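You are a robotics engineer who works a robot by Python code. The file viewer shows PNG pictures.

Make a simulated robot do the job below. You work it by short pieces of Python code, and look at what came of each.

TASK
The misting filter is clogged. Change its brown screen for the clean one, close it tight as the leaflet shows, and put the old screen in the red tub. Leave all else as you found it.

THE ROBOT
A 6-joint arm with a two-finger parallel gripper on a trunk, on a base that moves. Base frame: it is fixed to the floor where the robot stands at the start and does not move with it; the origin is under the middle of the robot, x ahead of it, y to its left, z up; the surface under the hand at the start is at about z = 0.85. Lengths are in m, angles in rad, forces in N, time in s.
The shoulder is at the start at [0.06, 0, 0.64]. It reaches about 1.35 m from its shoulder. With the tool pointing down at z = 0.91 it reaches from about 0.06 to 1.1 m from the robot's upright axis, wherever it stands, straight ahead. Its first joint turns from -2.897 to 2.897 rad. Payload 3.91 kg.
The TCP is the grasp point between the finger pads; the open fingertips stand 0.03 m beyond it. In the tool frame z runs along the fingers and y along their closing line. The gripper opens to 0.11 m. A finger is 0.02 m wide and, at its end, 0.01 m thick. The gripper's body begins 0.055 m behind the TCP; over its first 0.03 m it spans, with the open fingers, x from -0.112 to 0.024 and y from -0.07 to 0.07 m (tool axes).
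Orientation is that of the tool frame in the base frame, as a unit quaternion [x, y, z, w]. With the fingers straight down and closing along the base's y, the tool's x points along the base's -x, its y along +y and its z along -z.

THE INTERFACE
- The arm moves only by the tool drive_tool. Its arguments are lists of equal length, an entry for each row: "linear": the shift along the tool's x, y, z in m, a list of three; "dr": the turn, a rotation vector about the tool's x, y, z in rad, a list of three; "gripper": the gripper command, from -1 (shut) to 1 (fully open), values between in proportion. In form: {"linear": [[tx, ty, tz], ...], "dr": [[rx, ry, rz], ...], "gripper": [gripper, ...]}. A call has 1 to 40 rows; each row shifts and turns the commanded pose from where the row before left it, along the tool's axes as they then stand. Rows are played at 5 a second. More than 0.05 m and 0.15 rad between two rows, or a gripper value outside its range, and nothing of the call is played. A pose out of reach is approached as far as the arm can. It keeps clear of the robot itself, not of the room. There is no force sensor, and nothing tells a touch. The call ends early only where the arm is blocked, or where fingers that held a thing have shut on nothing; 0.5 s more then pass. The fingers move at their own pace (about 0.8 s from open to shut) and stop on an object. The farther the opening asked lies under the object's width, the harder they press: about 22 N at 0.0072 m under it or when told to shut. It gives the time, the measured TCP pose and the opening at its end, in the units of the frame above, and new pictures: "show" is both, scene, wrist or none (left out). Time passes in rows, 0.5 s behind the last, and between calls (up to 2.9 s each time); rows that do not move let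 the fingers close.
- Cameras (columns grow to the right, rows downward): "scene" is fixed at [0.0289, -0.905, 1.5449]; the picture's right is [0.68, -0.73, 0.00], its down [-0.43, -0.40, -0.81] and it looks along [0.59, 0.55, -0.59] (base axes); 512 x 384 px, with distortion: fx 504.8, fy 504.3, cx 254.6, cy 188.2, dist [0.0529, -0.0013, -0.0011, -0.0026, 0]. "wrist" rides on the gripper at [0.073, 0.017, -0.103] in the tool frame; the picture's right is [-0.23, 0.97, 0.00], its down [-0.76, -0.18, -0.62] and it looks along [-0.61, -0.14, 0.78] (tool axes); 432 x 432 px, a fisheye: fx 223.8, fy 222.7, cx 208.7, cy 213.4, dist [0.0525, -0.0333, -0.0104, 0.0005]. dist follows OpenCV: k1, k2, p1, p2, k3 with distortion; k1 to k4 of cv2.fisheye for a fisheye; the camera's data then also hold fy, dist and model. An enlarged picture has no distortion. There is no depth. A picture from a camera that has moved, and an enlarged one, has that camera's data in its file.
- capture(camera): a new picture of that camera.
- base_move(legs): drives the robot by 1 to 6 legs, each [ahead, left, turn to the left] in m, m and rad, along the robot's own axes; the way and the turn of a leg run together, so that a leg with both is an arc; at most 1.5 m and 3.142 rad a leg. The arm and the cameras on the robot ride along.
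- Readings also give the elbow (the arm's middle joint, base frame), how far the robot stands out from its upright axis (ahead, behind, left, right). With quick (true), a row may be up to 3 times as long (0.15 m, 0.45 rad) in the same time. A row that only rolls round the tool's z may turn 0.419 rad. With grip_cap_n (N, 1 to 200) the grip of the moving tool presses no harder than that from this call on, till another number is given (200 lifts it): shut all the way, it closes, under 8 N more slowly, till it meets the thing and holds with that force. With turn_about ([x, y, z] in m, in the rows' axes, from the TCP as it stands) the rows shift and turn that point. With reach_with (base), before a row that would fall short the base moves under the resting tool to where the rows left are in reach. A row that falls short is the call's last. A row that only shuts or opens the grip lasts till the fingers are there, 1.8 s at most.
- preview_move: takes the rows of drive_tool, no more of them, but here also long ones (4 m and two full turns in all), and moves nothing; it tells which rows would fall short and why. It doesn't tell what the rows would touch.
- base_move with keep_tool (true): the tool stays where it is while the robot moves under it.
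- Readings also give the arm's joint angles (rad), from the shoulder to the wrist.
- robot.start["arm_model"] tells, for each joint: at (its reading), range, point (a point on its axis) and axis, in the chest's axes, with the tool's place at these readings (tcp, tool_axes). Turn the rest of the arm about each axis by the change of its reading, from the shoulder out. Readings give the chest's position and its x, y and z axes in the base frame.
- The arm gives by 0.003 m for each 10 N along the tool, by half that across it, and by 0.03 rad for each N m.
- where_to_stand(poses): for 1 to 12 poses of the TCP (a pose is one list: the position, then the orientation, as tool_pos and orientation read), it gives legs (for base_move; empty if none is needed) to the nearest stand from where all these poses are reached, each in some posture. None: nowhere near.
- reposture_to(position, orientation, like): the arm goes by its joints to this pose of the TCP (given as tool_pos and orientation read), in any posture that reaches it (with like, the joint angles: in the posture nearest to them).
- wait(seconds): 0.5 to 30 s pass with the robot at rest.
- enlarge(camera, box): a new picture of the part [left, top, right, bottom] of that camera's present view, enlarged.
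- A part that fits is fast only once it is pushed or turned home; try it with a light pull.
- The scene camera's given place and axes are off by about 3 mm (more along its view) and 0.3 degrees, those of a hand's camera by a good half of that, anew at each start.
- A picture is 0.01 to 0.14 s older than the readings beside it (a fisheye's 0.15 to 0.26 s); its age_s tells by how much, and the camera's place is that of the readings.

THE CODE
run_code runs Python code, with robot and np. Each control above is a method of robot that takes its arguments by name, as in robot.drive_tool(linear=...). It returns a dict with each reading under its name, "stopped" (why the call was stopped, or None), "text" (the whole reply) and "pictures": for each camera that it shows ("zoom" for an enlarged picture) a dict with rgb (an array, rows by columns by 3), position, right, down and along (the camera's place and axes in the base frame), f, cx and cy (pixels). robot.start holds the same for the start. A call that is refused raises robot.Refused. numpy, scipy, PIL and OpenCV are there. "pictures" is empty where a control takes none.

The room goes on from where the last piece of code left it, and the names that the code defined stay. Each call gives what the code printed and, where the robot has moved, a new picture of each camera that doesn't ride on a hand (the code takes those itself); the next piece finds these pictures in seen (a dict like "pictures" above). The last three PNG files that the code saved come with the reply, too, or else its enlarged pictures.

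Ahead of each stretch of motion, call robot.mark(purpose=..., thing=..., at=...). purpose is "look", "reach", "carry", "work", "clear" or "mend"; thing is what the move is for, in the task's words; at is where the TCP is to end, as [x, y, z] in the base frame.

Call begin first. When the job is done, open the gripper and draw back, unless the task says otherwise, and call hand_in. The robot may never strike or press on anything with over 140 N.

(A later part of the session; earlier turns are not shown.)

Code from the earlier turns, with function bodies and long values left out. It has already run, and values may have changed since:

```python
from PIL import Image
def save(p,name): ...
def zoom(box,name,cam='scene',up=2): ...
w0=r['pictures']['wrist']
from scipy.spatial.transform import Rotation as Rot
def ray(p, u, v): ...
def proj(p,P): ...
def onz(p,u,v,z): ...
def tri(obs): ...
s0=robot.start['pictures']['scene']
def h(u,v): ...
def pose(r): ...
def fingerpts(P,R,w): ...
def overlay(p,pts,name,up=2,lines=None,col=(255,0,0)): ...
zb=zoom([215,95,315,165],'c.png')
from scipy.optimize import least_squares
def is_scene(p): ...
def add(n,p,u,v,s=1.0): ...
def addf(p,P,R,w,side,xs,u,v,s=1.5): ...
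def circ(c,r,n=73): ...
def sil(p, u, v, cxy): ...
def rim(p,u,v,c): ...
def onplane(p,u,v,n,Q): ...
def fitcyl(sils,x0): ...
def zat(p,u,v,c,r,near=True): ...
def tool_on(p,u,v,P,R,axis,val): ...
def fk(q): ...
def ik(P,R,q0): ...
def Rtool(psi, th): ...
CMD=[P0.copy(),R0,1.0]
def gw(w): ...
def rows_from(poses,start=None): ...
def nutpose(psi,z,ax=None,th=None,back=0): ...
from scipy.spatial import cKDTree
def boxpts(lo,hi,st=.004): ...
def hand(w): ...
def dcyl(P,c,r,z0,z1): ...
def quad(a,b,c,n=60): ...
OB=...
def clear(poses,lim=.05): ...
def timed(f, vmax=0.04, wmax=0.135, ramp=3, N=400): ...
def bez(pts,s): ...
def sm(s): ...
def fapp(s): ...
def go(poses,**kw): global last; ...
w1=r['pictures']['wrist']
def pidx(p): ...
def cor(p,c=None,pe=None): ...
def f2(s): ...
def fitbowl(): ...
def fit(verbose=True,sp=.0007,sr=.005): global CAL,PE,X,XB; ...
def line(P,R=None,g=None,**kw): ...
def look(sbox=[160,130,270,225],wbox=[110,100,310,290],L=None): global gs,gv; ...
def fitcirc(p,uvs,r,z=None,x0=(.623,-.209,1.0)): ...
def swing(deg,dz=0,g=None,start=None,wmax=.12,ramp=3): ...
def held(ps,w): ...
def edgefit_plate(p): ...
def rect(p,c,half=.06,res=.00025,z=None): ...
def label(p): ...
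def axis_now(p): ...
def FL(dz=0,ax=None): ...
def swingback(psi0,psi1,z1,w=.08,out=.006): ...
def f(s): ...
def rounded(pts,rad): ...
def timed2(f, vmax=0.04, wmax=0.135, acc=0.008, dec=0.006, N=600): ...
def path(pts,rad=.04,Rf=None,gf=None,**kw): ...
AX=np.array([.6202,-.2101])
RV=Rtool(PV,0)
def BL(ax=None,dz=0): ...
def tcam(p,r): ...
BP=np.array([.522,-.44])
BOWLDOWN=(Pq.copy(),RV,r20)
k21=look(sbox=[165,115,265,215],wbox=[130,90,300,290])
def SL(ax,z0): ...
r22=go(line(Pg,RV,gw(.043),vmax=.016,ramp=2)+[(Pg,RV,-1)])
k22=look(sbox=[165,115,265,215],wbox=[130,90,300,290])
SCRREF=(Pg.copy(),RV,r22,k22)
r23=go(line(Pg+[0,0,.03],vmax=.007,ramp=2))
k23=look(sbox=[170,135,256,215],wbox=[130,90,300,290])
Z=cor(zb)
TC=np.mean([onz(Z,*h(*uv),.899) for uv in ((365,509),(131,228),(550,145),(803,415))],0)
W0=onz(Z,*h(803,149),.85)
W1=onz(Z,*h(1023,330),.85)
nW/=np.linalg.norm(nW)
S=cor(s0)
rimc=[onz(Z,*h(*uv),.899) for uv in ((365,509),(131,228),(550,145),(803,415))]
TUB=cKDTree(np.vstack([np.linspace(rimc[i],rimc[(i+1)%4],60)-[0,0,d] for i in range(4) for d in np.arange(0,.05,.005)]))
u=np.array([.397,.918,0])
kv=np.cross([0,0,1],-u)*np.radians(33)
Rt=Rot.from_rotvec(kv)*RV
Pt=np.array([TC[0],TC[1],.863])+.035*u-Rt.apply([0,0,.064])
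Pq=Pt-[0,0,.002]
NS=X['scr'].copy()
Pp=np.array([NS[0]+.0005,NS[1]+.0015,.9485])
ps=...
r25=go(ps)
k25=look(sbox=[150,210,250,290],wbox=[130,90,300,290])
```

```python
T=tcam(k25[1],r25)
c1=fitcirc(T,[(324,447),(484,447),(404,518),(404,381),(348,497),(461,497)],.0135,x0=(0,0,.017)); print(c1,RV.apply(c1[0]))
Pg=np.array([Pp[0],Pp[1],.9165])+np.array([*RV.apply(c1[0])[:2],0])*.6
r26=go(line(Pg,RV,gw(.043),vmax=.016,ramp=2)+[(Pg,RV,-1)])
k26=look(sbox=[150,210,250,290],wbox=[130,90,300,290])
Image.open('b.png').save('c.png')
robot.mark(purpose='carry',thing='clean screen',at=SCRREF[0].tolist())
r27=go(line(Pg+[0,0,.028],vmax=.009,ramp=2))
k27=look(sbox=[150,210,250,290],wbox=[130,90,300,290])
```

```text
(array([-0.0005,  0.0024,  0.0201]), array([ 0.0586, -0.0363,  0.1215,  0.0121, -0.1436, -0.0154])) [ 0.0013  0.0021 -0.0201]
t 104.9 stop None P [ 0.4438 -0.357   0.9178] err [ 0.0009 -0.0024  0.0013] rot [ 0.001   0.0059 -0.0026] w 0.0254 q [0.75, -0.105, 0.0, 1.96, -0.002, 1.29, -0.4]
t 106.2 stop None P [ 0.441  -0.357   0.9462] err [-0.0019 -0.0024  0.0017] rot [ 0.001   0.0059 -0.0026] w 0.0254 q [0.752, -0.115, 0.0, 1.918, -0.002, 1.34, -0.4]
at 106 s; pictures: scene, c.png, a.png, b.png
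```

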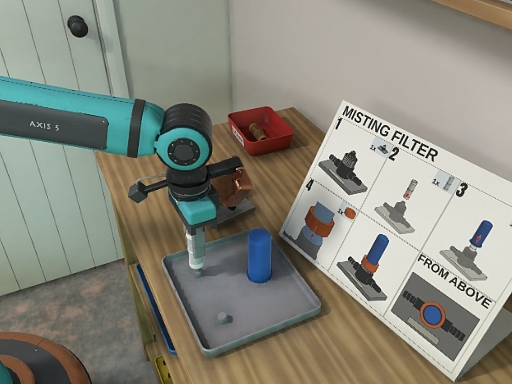

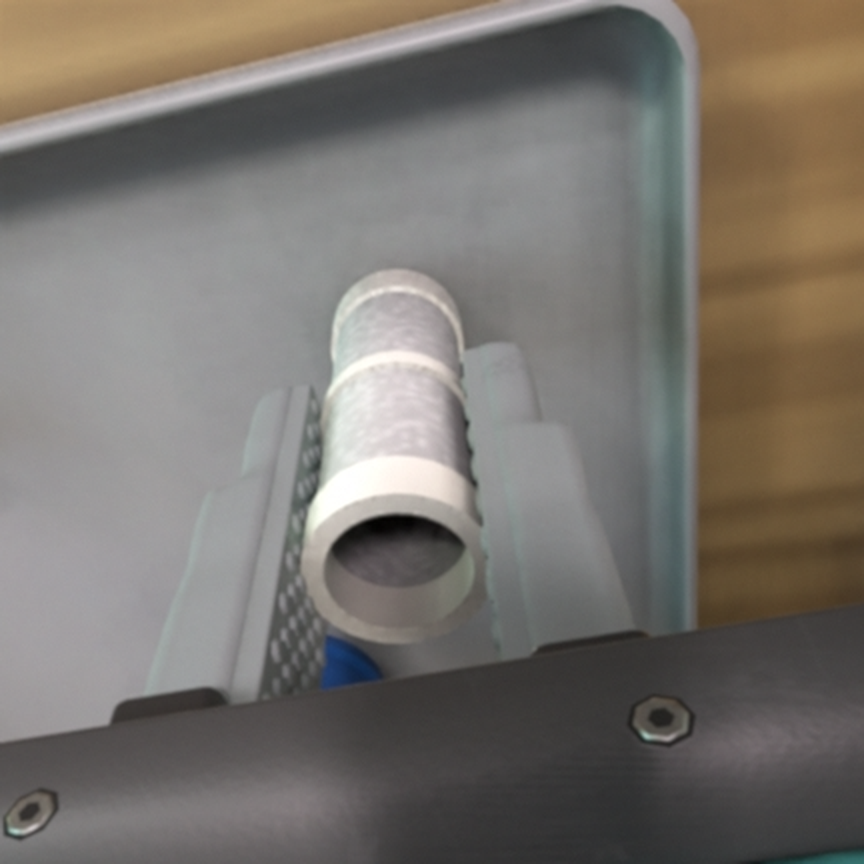

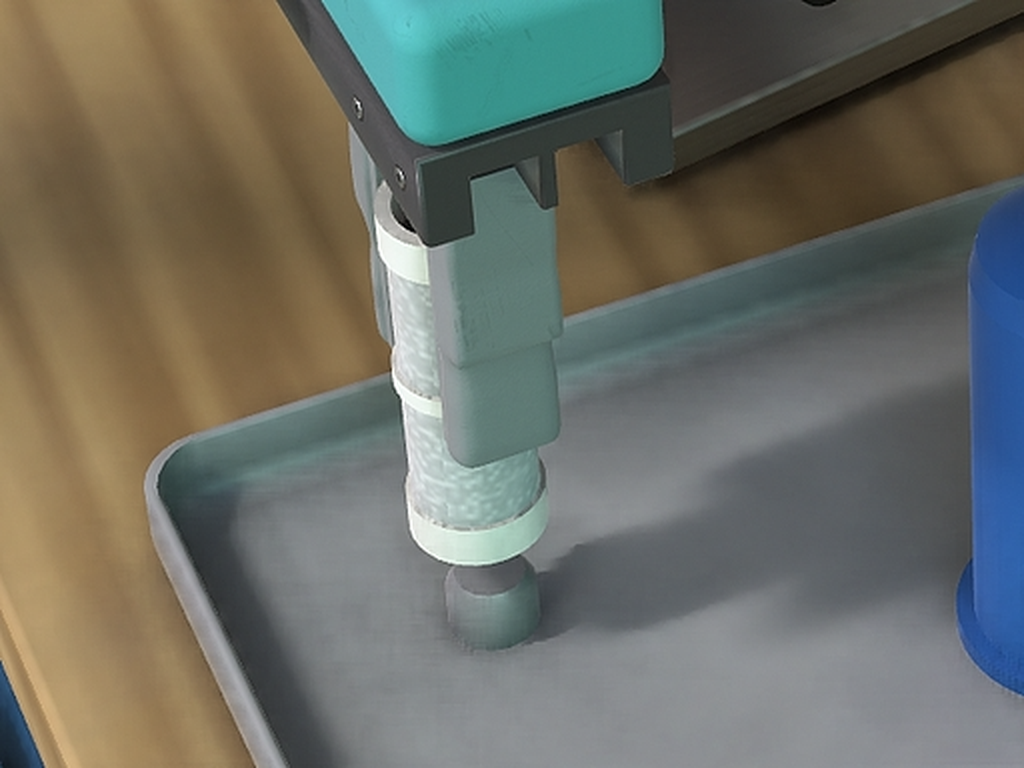

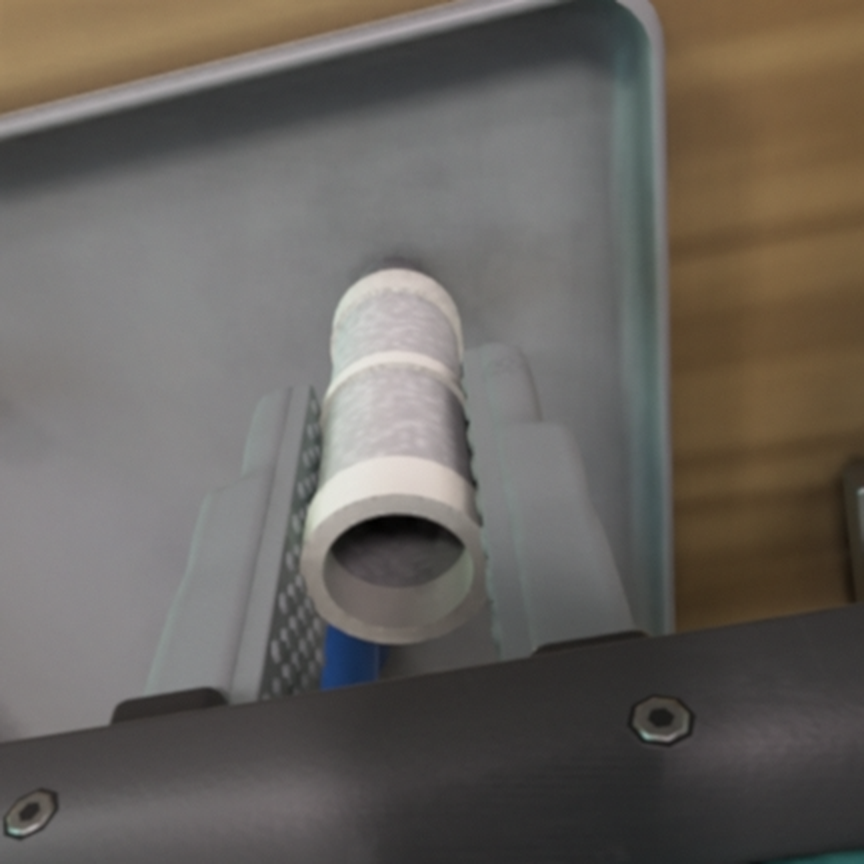

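```python
To=tcam(k23[1],r23); Tn=tcam(k27[1],r27)
co=fitcirc(To,[(305,572),(491,575),(398,650),(398,505)],.0135,x0=(0,0,-.012))[0]
cn=fitcirc(Tn,[(302,565),(487,567),(394,643),(394,494)],.0135,x0=(0,0,-.012))[0]
bo=fitcirc(To,[(398,276),(333,335),(466,332)],.0135,z=.066)[0]; bn=fitcirc(Tn,[(397,268),(331,330),(463,328)],.0135,z=.066)[0]
print(co,cn,bo,bn)
d=RV.apply(bn-bo); print(d)
Pi=SCRREF[0]-[d[0],d[1],0]
del OB['screen']
ps=path([[*CMD[0][:2],1.02],[*Pi[:2],1.07],[*Pi[:2],1.022]],rad=[.06,.035],dec=.005)
print(len(ps),clear(held(ps,.027)),min(min(OB[k]((p+r.apply([0,0,.064]))[None])[0] for k in ('old','fbody','bowl')) for p,r,g in ps))
r28=go(ps)
k28=look(sbox=[170,135,256,215],wbox=[160,115,260,215]); a=axis_now(k28[0])
```

```text
[-0.0032  0.0004 -0.0119] [-0.0022 -0.0005 -0.0112] [-0.0013  0.0011  0.066 ] [-0.0002  0.0003  0.066 ]
[-0.0013 -0.0004  0.    ]
15 {'old': (0.041, 'fing', 14)} 0.007000000000000006
t 109.9 stop None P [ 0.6195 -0.21    1.0222] err [-0.0014 -0.0027  0.0002] rot [ 0.001   0.0059 -0.0026] w 0.0254 q [0.358, 0.0, 0.0, 1.66, 0.0, 1.485, -0.007]
axis [ 0.6202 -0.2099] turn deg 1.12 area 1.013
at 110 s; pictures: scene, a.png, b.png
```

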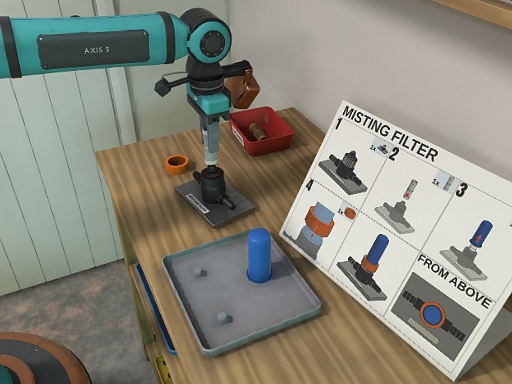

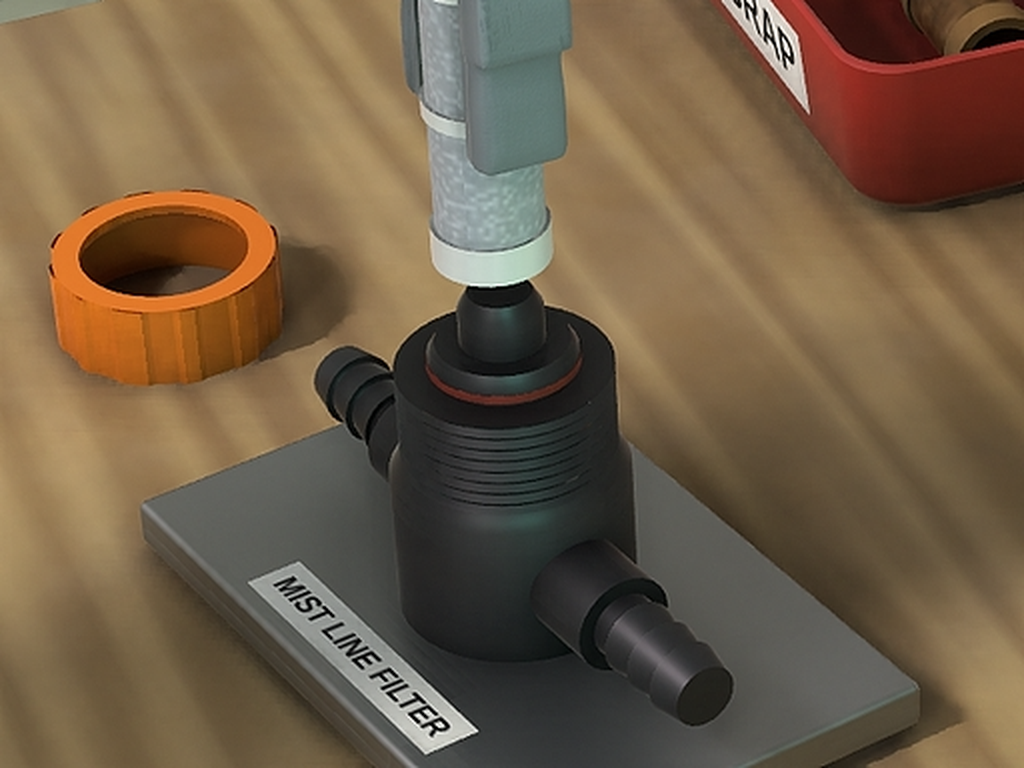

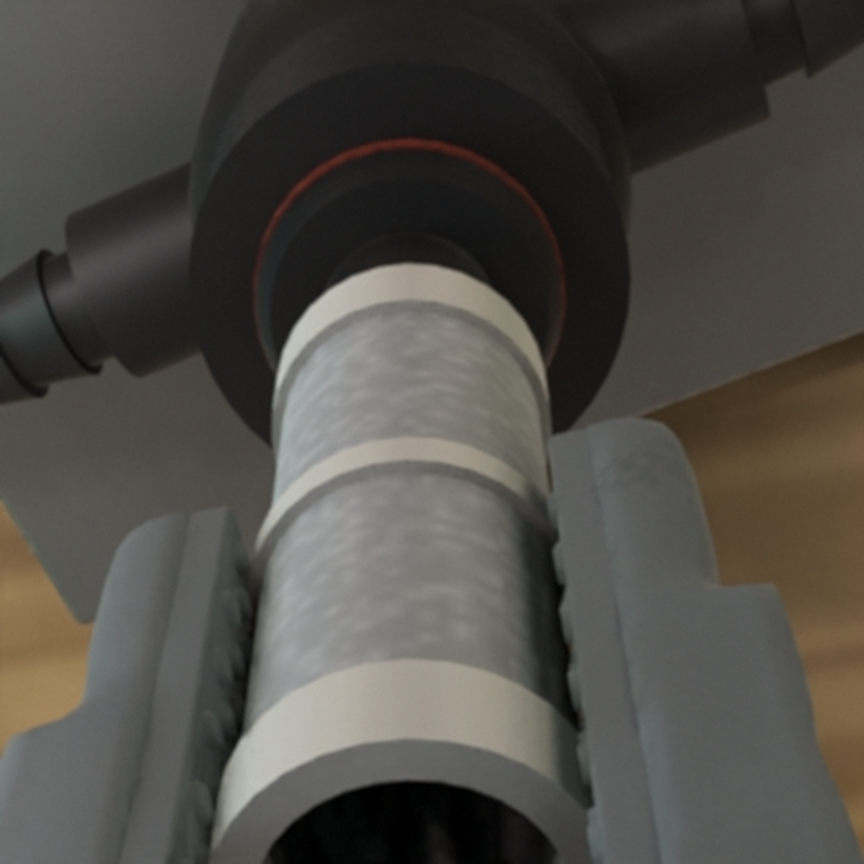

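```python
Pi=Pi+[.0011,-.0007,0]
robot.mark(purpose='work',thing='clean screen',at=[*Pi[:2],.998])
r29=go([(np.array([*Pi[:2],z]),RV,-1) for z in (1.019,1.015,1.011,1.007,1.003,.999,.996,.9935,.9925,.9925)])
k29=look(sbox=[170,135,256,215],wbox=[130,90,300,290]); a=axis_now(k29[0])
overlay(cor(k29[0]),None,'a.png',lines=SL(AX,.934))
```

```text
t 111.9 stop None P [ 0.6214 -0.21    1.0001] err [-0.0006 -0.002   0.0076] rot [ 0.003   0.0056 -0.0026] w 0.0254 q [0.358, 0.005, 0.0, 1.698, 0.002, 1.443, -0.007]
axis [ 0.6202 -0.2099] turn deg 1.1 area 1.015
at 112 s; pictures: scene, b.png, a.png
```

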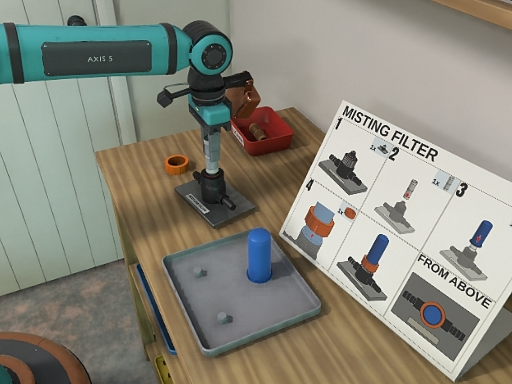

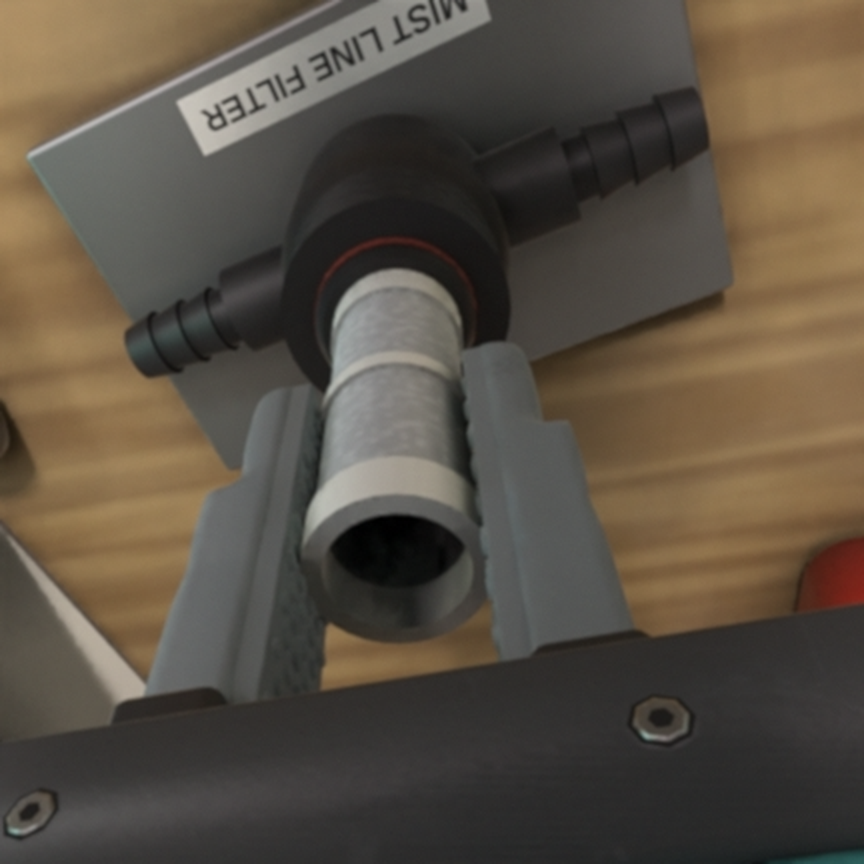

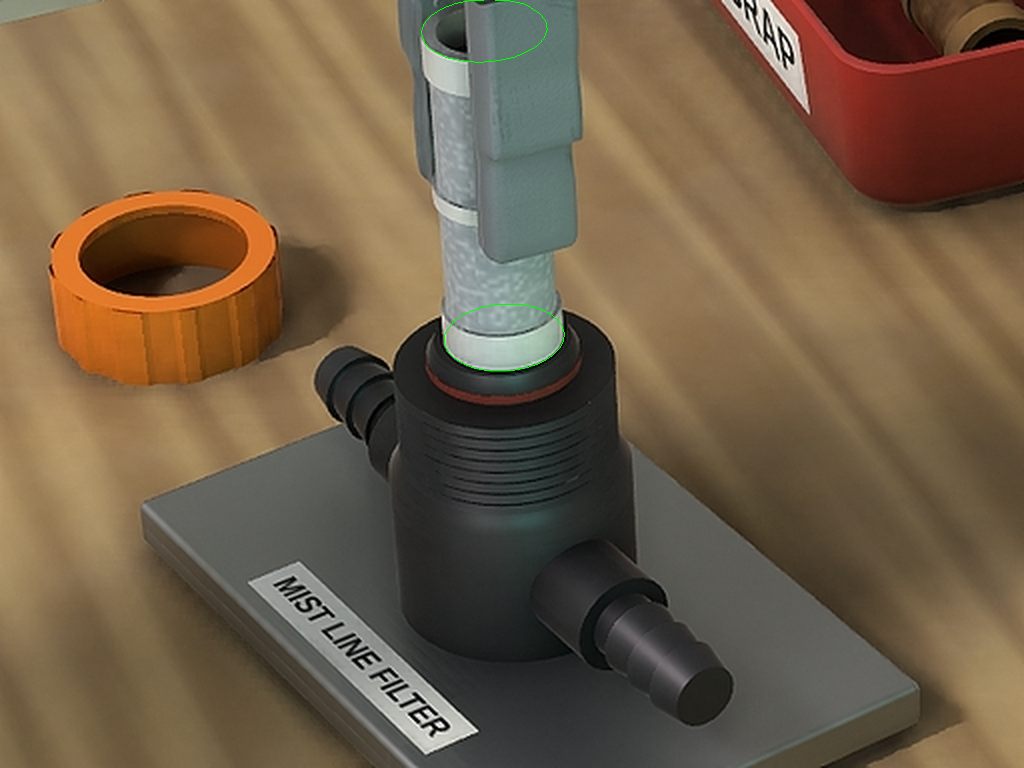

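```python
r30=go([(np.array([*Pi[:2],z]),RV,-1) for z in (.996,.999,1.0007,1.0007)])
k30=look(sbox=[170,135,256,215],wbox=[130,90,300,290])
overlay(cor(k30[0]),None,'a.png',lines=SL(AX,.934))
def vedge(p,u0,u1,v0,v1,ch=None):
    g=p['rgb'].astype(float); g=g.mean(2) if ch is None else g@np.array(ch,float); pr=g[v0//2:v1//2,u0//2:u1//2].mean(1); d=np.abs(np.diff(pr)); i=int(d.argmax()); s=slice(max(i-2,0),i+3)
    return v0+2*((np.arange(len(d))[s]*d[s]).sum()/d[s].sum()+1)
print([vedge(k[0],492,512,356,386) for k in (k29,k30)])
print(zat(k30[0],502,vedge(k30[0],492,512,356,386),AX,.0135),zat(k21[0],490,vedge(k21[0],480,500,436,458,(1,0,-1)),AX,.0135))
```

```text
t 113.0 stop None P [ 0.6213 -0.2088  0.9998] err [-0.0007 -0.0008 -0.0009] rot [ 0.001   0.0059 -0.0026] w 0.0254 q [0.356, 0.003, 0.0, 1.696, -0.002, 1.445, -0.005]
[np.float64(371.67078290936036), np.float64(364.6571187868576)]
0.9356942222958108 0.933935357540318
at 113 s; pictures: scene, b.png, a.png
```

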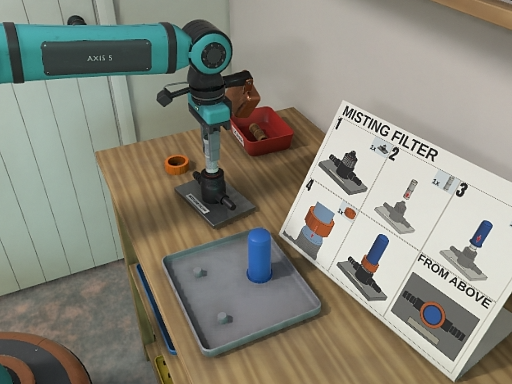

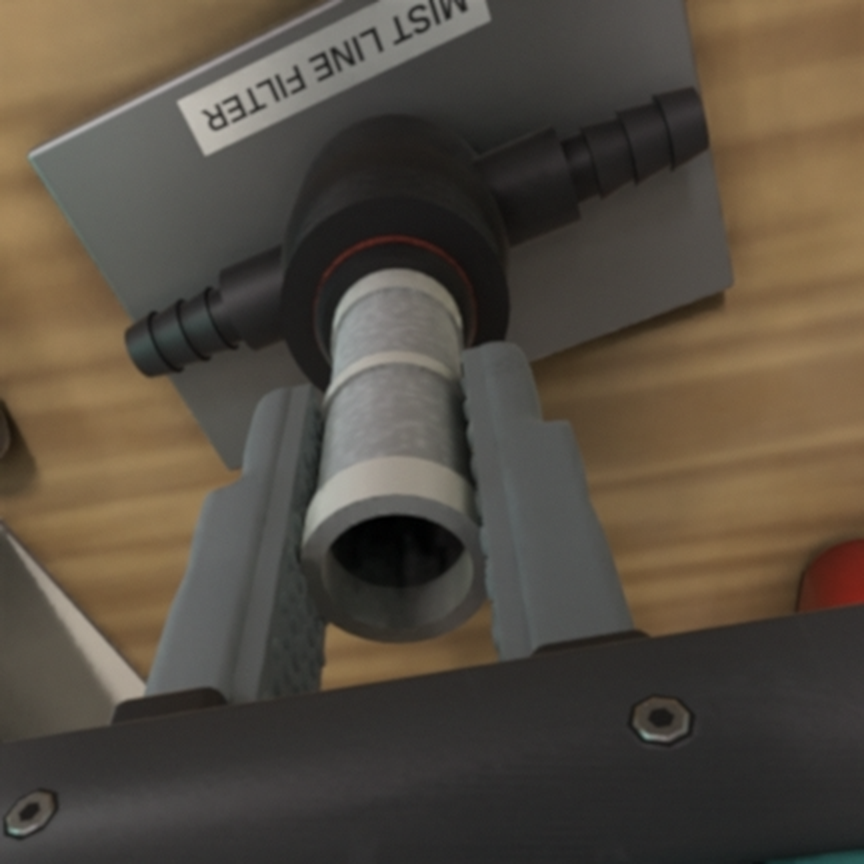

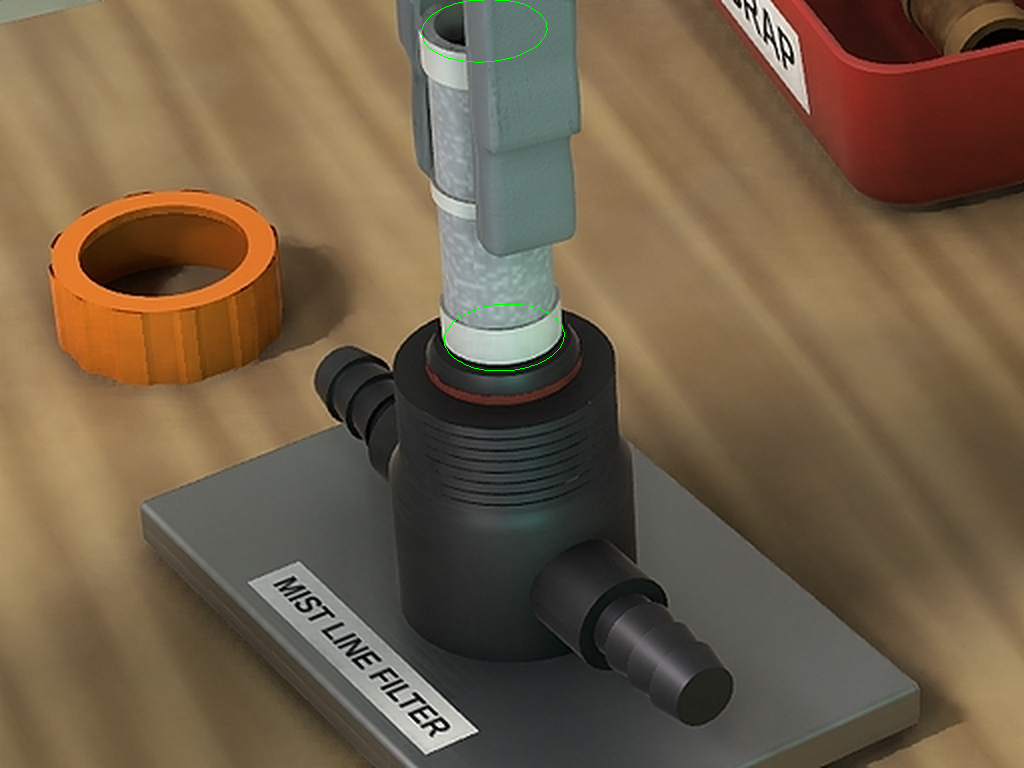

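```python
def zrows(zs,xy=None,g=-1): 
    xy=CMD[0][:2] if xy is None else xy
    return [(np.array([xy[0],xy[1],z]),CMD[1],g) for z in zs]
robot.mark(purpose='work',thing='clean screen',at=[*Pi[:2],.998])
r31=go(zrows([1.004,1.010,1.017,1.022,1.023,1.021,1.016,1.011,1.007,1.003,.999,.996,.993,.991,.991,.991]))
k31=look(sbox=[170,135,256,215],wbox=[130,90,300,290]); print('pressed',vedge(k31[0],492,512,356,386))
r32=go(zrows([.994,.9965,.998,.9985]))
k32=look(sbox=[170,135,256,215],wbox=[130,90,300,290]); print('eased',vedge(k32[0],492,512,356,386))
r33=go(zrows([.999,.9995,.9995]))
k33=look(sbox=[170,135,256,215],wbox=[130,90,300,290]); print('pulled',vedge(k33[0],492,512,356,386))
overlay(cor(k33[0]),None,'a.png',lines=SL(AX,.934))
```

```text
t 116.2 stop None P [ 0.6217 -0.2098  0.9992] err [-0.0003 -0.0018  0.0082] rot [ 0.003   0.0056 -0.0026] w 0.0254 q [0.358, 0.005, 0.0, 1.698, 0.0, 1.442, -0.007]
pressed 369.9881422924901
t 117.6 stop None P [ 0.6203 -0.2108  0.9994] err [-0.0017 -0.0028  0.0009] rot [ 0.0034  0.0075 -0.0006] w 0.0254 q [0.358, 0.002, 0.0, 1.7, 0.0, 1.443, -0.007]
eased 369.6121332670313
t 118.3 stop None P [ 0.6203 -0.2093  1.0016] err [-0.0017 -0.0013  0.0021] rot [ 0.0034  0.0075 -0.0006] w 0.0254 q [0.36, 0.002, 0.0, 1.696, 0.0, 1.445, -0.007]
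pulled 367.5665600222562
at 118 s; pictures: scene, b.png, a.png
```

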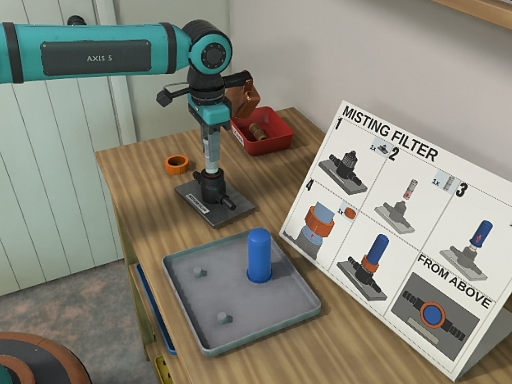

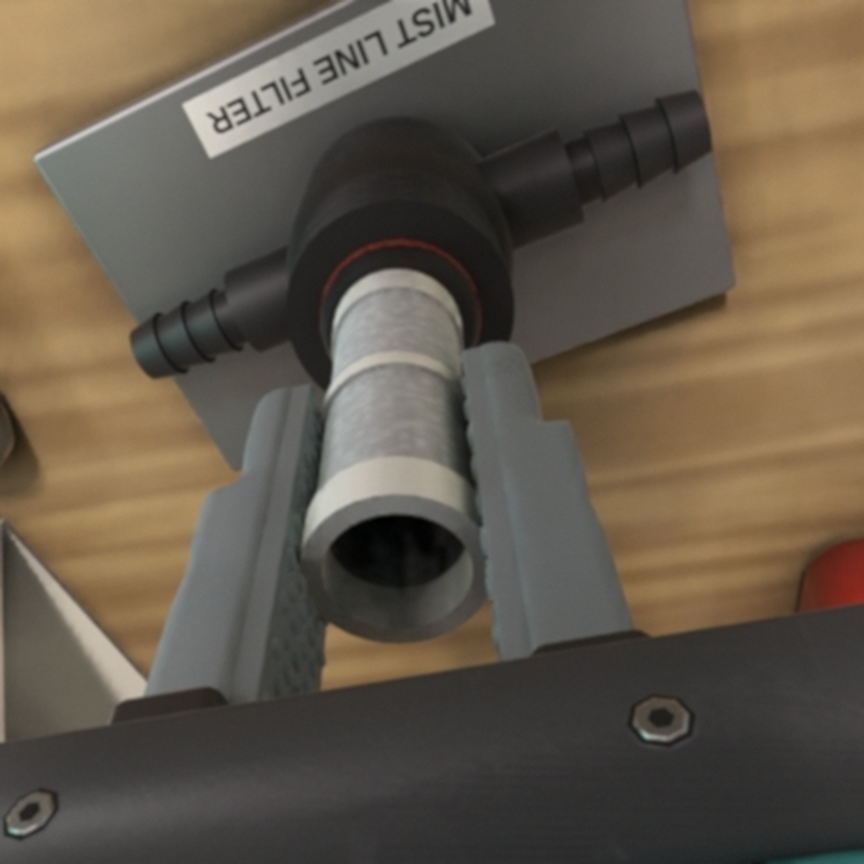

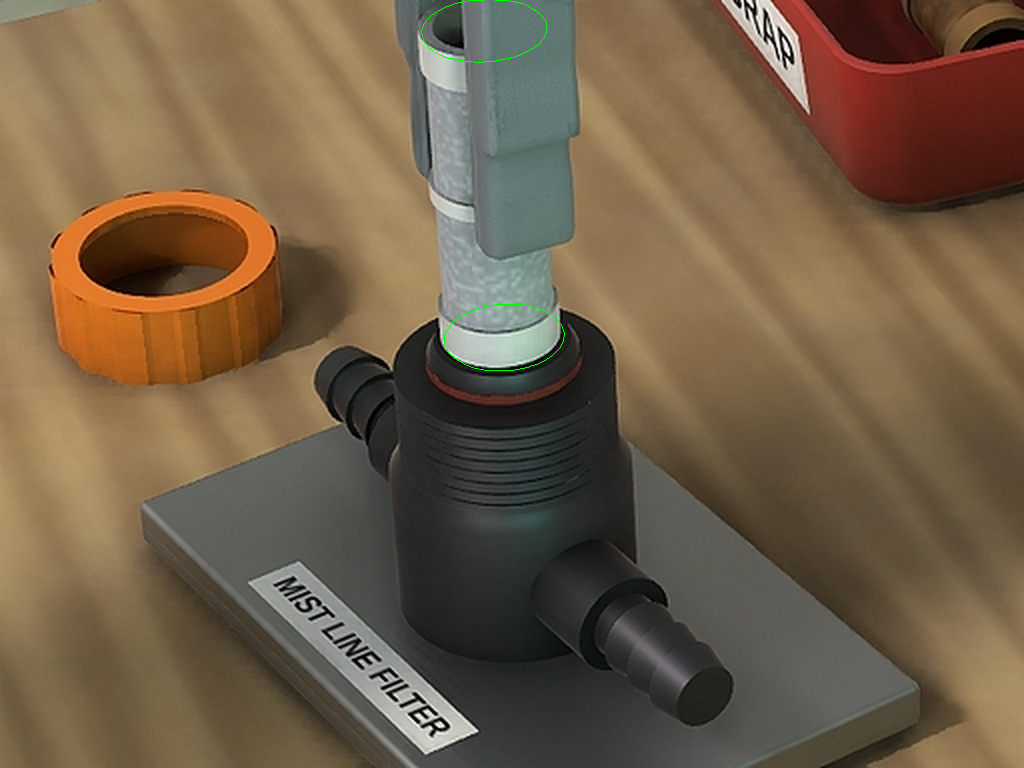

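```python
def crop(p,box,k=4):
    im=Image.fromarray(p['rgb']).crop([b//2 for b in box]); return im.resize((im.width*k,im.height*k),Image.LANCZOS)
def sheet(ims,name,cols=3):
    w,hh=ims[0].size; out=Image.new('RGB',(w*cols,hh*((len(ims)+cols-1)//cols)))
    for i,im in enumerate(ims): out.paste(im,((i%cols)*w,(i//cols)*hh))
    out.save(name)
ks=[k22,k29,k30,k31,k32,k33]
sheet([crop(k[1],[300,220,500,380]) for k in ks],'a.png')
sheet([crop(k[0],[410,270,600,420]) for k in [k28]+ks[1:]],'b.png')
def oring(p,r):
    im=p['rgb'].astype(float); red=im[...,0]-np.maximum(im[...,1],im[...,2]); m=(red>22)&(im[...,0]>1.55*im[...,1])&(im[...,1]<1.25*im[...,2]+3)
    m[:100]=0;m[170:]=0;m[:,:150]=0;m[:,250:]=0
    vs,us=np.nonzero(m); T=tcam(p,r); Q=np.array([onz(T,u,v,.072) for u,v in zip(us,vs)])
    o=least_squares(lambda x:np.linalg.norm(Q[:,:2]-x[:2],axis=1)-x[2],[0,0,.017],loss='soft_l1',f_scale=.0003,x_scale=.001); return o.x,len(Q)
for k,r in zip(ks,[r22,r29,r30,r31,r32,r33]): print(oring(k[1],r))
print(bo,bn)
```

```text
(array([-0.0046,  0.0007,  0.0177]), 243)
(array([0.0004, 0.0008, 0.0176]), 200)
(array([-0.0003,  0.    ,  0.0176]), 180)
(array([0.0011, 0.0004, 0.0174]), 250)
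(array([0.0009, 0.0034, 0.0176]), 230)
(array([-0.0004,  0.0011,  0.0174]), 243)
[-0.0013  0.0011  0.066 ] [-0.0002  0.0003  0.066 ]
at 118 s; pictures: a.png, b.png
```

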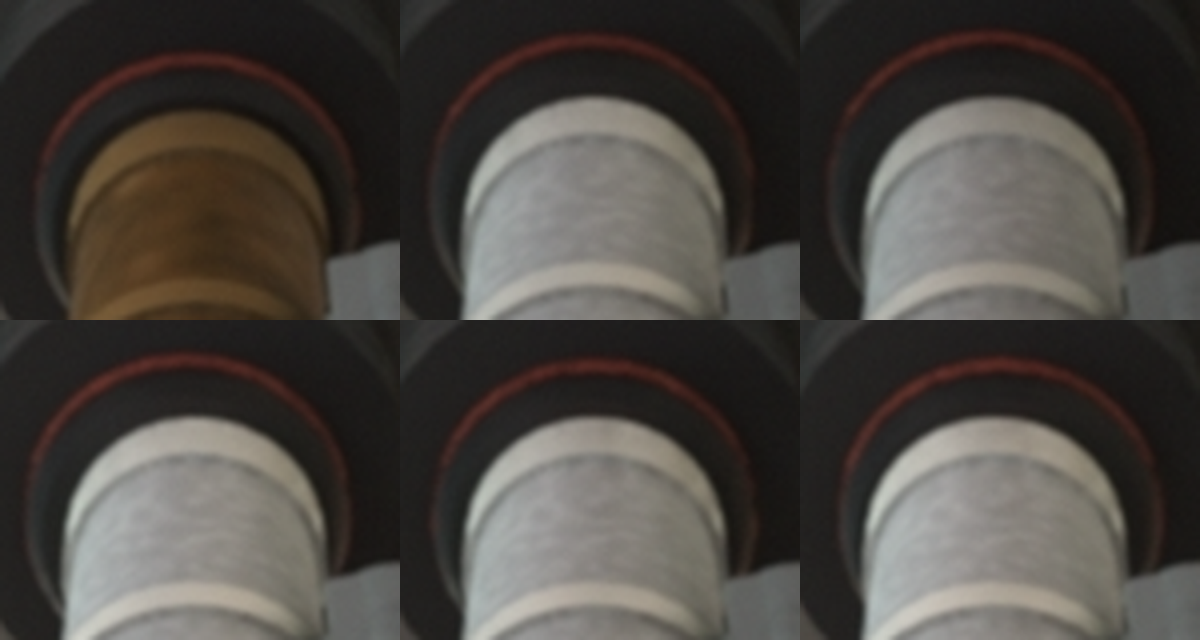

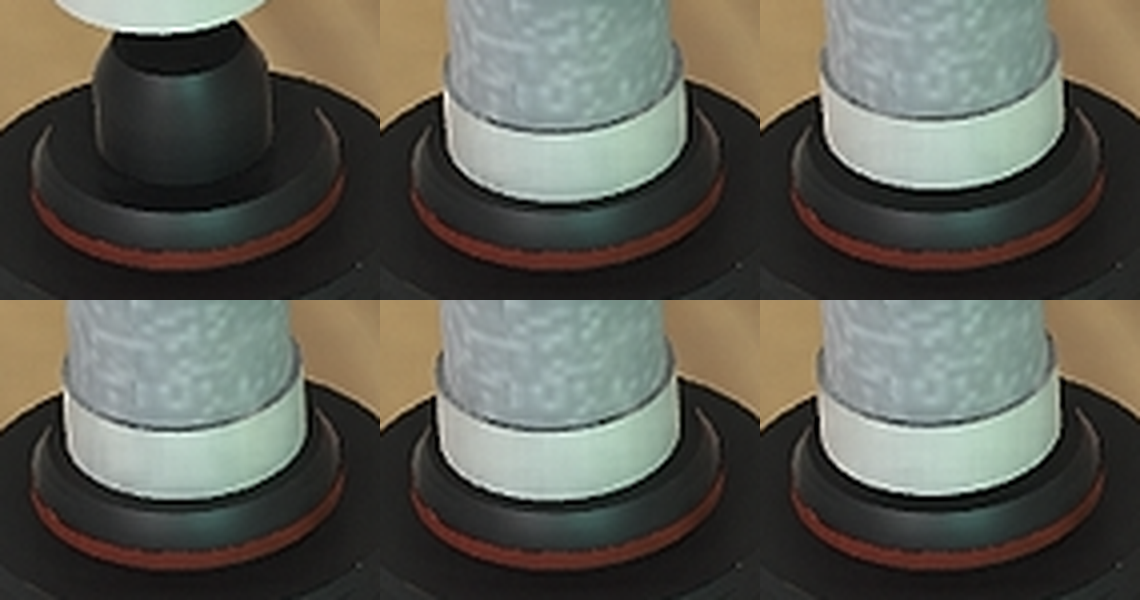

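```python
TW=tcam(w0,robot.start)
_p=dict(w0); _p['position']=w0['position']+1e-4; TW=tcam(_p,robot.start); print(TW['position'])
def tc(p):
    q=dict(p)
    for k in ('position','right','down','along'): q[k]=TW[k]
    return q
xy=Pi[:2]+[.0003,.0002]
r34=go(zrows([1.004,1.011,1.018,1.022,1.021,1.016,1.011,1.007,1.003,.999,.996,.993,.9915,.9915,.995,.9975],xy)+zrows([.9975],xy,g=gw(.055)))
k34=look(sbox=[170,135,256,215],wbox=[130,90,300,290]); print('released',vedge(k34[0],492,512,356,386))
overlay(cor(k34[0]),None,'a.png',lines=SL(AX,.934))
```

```text
[ 0.0741  0.018  -0.1039]
t 122.1 stop None P [ 0.6213 -0.2088  0.9982] err [-0.001  -0.001   0.0007] rot [ 0.0034  0.0075 -0.0006] w 0.0554 q [0.358, 0.003, 0.0, 1.7, 0.0, 1.443, -0.007]
released 371.67704615384616
at 122 s; pictures: scene, b.png, a.png
```

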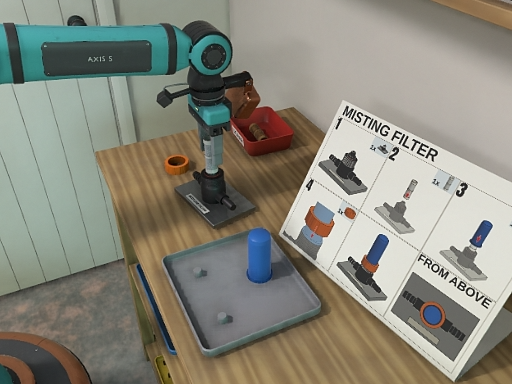

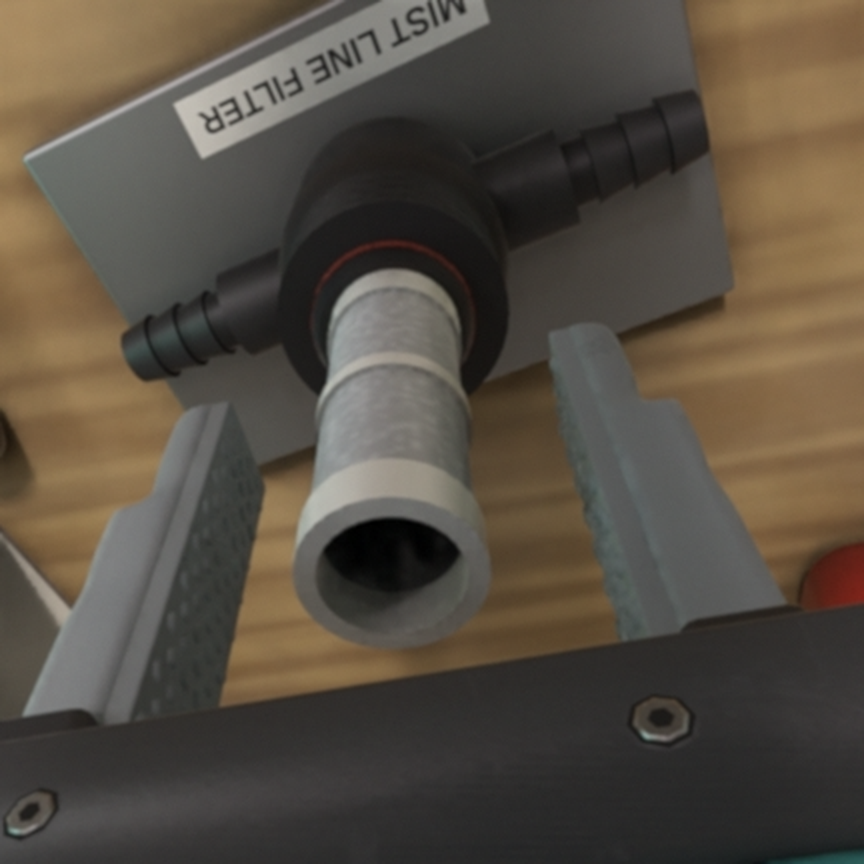

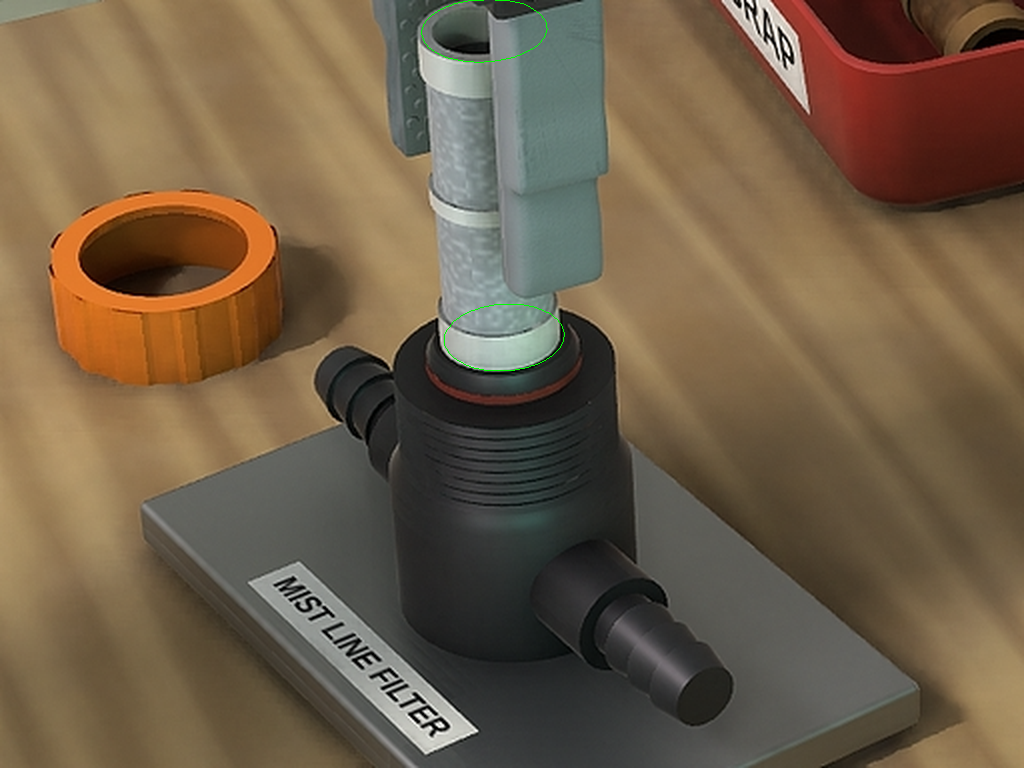

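```python
OB['old']=lambda P:dcyl(P,AX,.0135,.9,1.015)
Pq=BOWLDOWN[0].copy(); Pq[2]=.9228
robot.mark(purpose='reach',thing='blue bowl of the filter',at=Pq.tolist())
ps=path([[*CMD[0][:2],1.105],[*BP,1.06],Pq],rad=[.05,.055],gf=lambda s:gw(.055+.015*sm(s/.5)-.008*sm((s-.85)/.15)),dec=.005)
print(len(ps),clear(ps))
r35=go(ps)
k35=look(sbox=[205,195,305,300],wbox=[130,90,300,290])
```

```text
19 {'old': (0.0112, 'fing', 0), 'bowl': (0.0101, 'fing', 18), 'table': (0.0388, 'fing', 18)}
t 126.4 stop None P [ 0.521  -0.4406  0.9241] err [-0.001  -0.0006  0.0013] rot [ 0.0034  0.0075 -0.0006] w 0.0635 q [0.764, 0.084, 0.0, 1.747, -0.003, 1.314, -0.414]
at 126 s; pictures: scene, a.png, b.png
```

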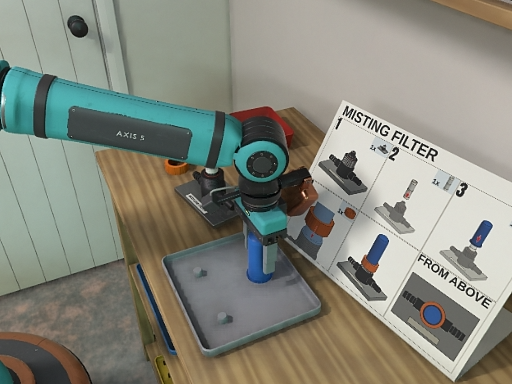

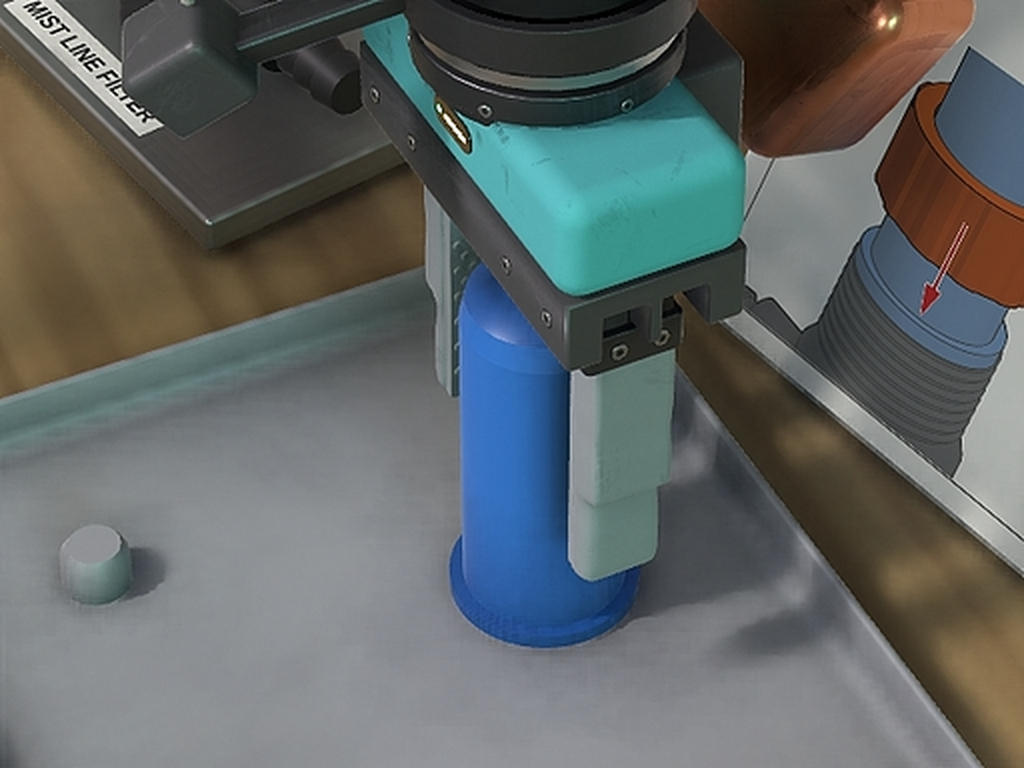

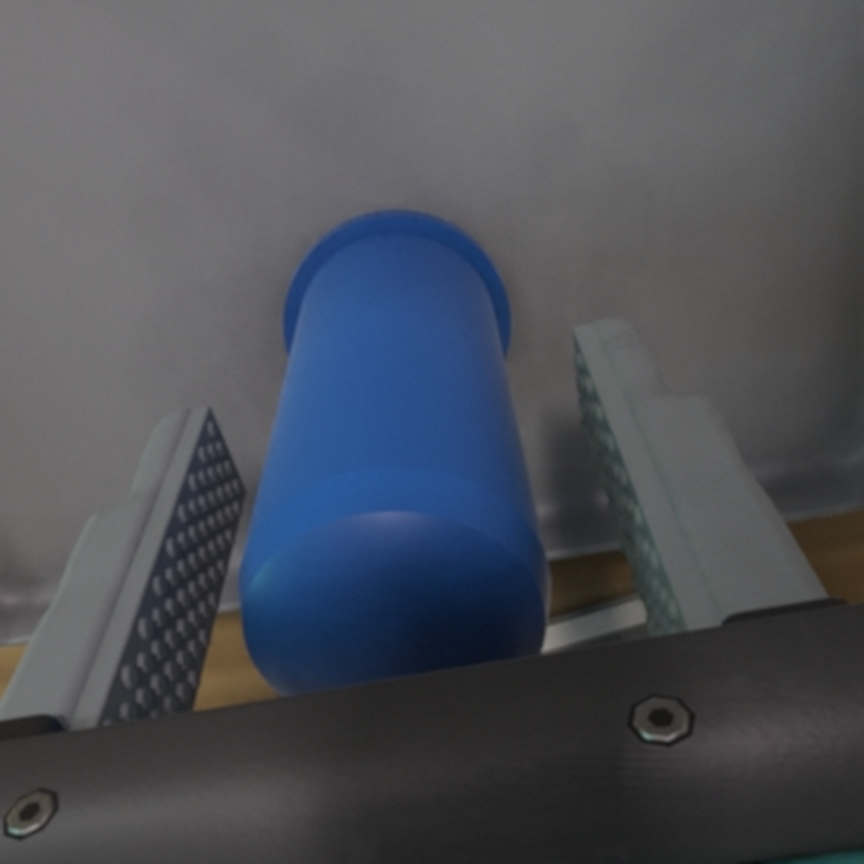

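```python
Pb2=np.array([.6203,-.2080,.998])
go([(CMD[0],RV,-1)])
robot.mark(purpose='carry',thing='blue bowl of the filter',at=Pb2.tolist())
ps=path([[*CMD[0][:2],1.10],[*Pb2[:2],1.14],[*Pb2[:2],1.096]],rad=[.10,.035],dec=.005)
print(min(OB['old'](circ(p-[0,0,.0715],.025)).min() for p,r,g in ps))
r36=go(ps)
k36=look(sbox=[168,100,253,180],wbox=[130,90,300,290])
overlay(cor(k36[0]),None,'a.png',lines=BL(dz=.098)[:2]+SL(AX,.934))
```

```text
t 127.4 stop None P [ 0.5208 -0.4403  0.9243] err [-0.0012 -0.0003  0.0015] rot [ 0.001   0.0059 -0.0006] w 0.0408 q [0.764, 0.082, 0.0, 1.749, -0.003, 1.312, -0.414]
0.013364102535226293
t 131.4 stop None P [ 0.6191 -0.2087  1.0963] err [-0.0012 -0.0007  0.0003] rot [-0.0006  0.0082  0.0013] w 0.0408 q [0.358, 0.007, 0.0, 1.517, -0.002, 1.621, -0.009]
at 131 s; pictures: scene, b.png, a.png
```

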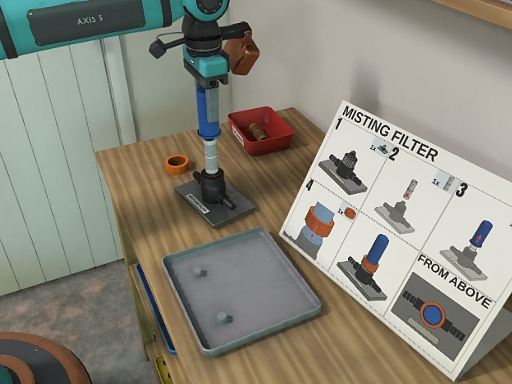

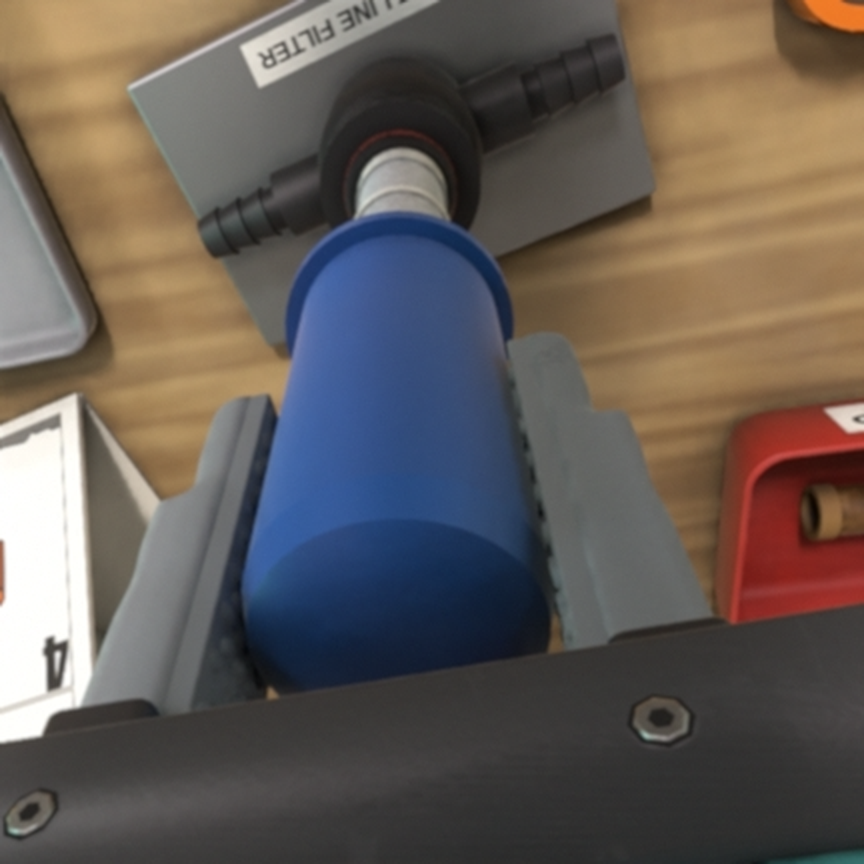

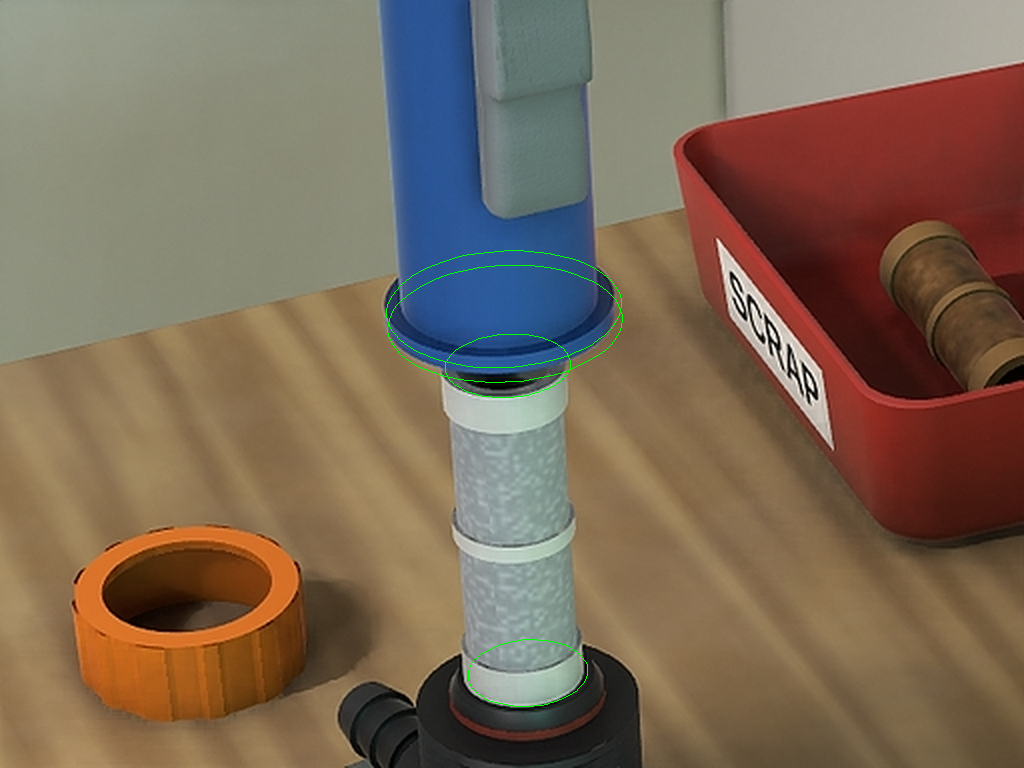

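```python
xy=Pb2[:2]+[.0004,-.0005]
robot.mark(purpose='work',thing='blue bowl of the filter',at=[*xy,.997])
r37=go(zrows([1.093,1.087,1.079,1.068,1.055,1.042,1.030,1.020,1.012,1.007,1.003,.999,.996,.993,.991,.991],xy))
k37=look(sbox=[170,135,256,215],wbox=[130,90,300,290]); a=axis_now(k37[0])
overlay(cor(k37[0]),None,'a.png',lines=BL())
```

```text
t 134.7 stop None P [ 0.6188 -0.2098  0.9972] err [-0.0019 -0.0013  0.0062] rot [0.0007 0.0039 0.0013] w 0.0408 q [0.36, 0.0, 0.0, 1.705, -0.002, 1.436, -0.01]
axis [ 0.6202 -0.2099] turn deg 1.1 area 1.014
at 135 s; pictures: scene, b.png, a.png
```

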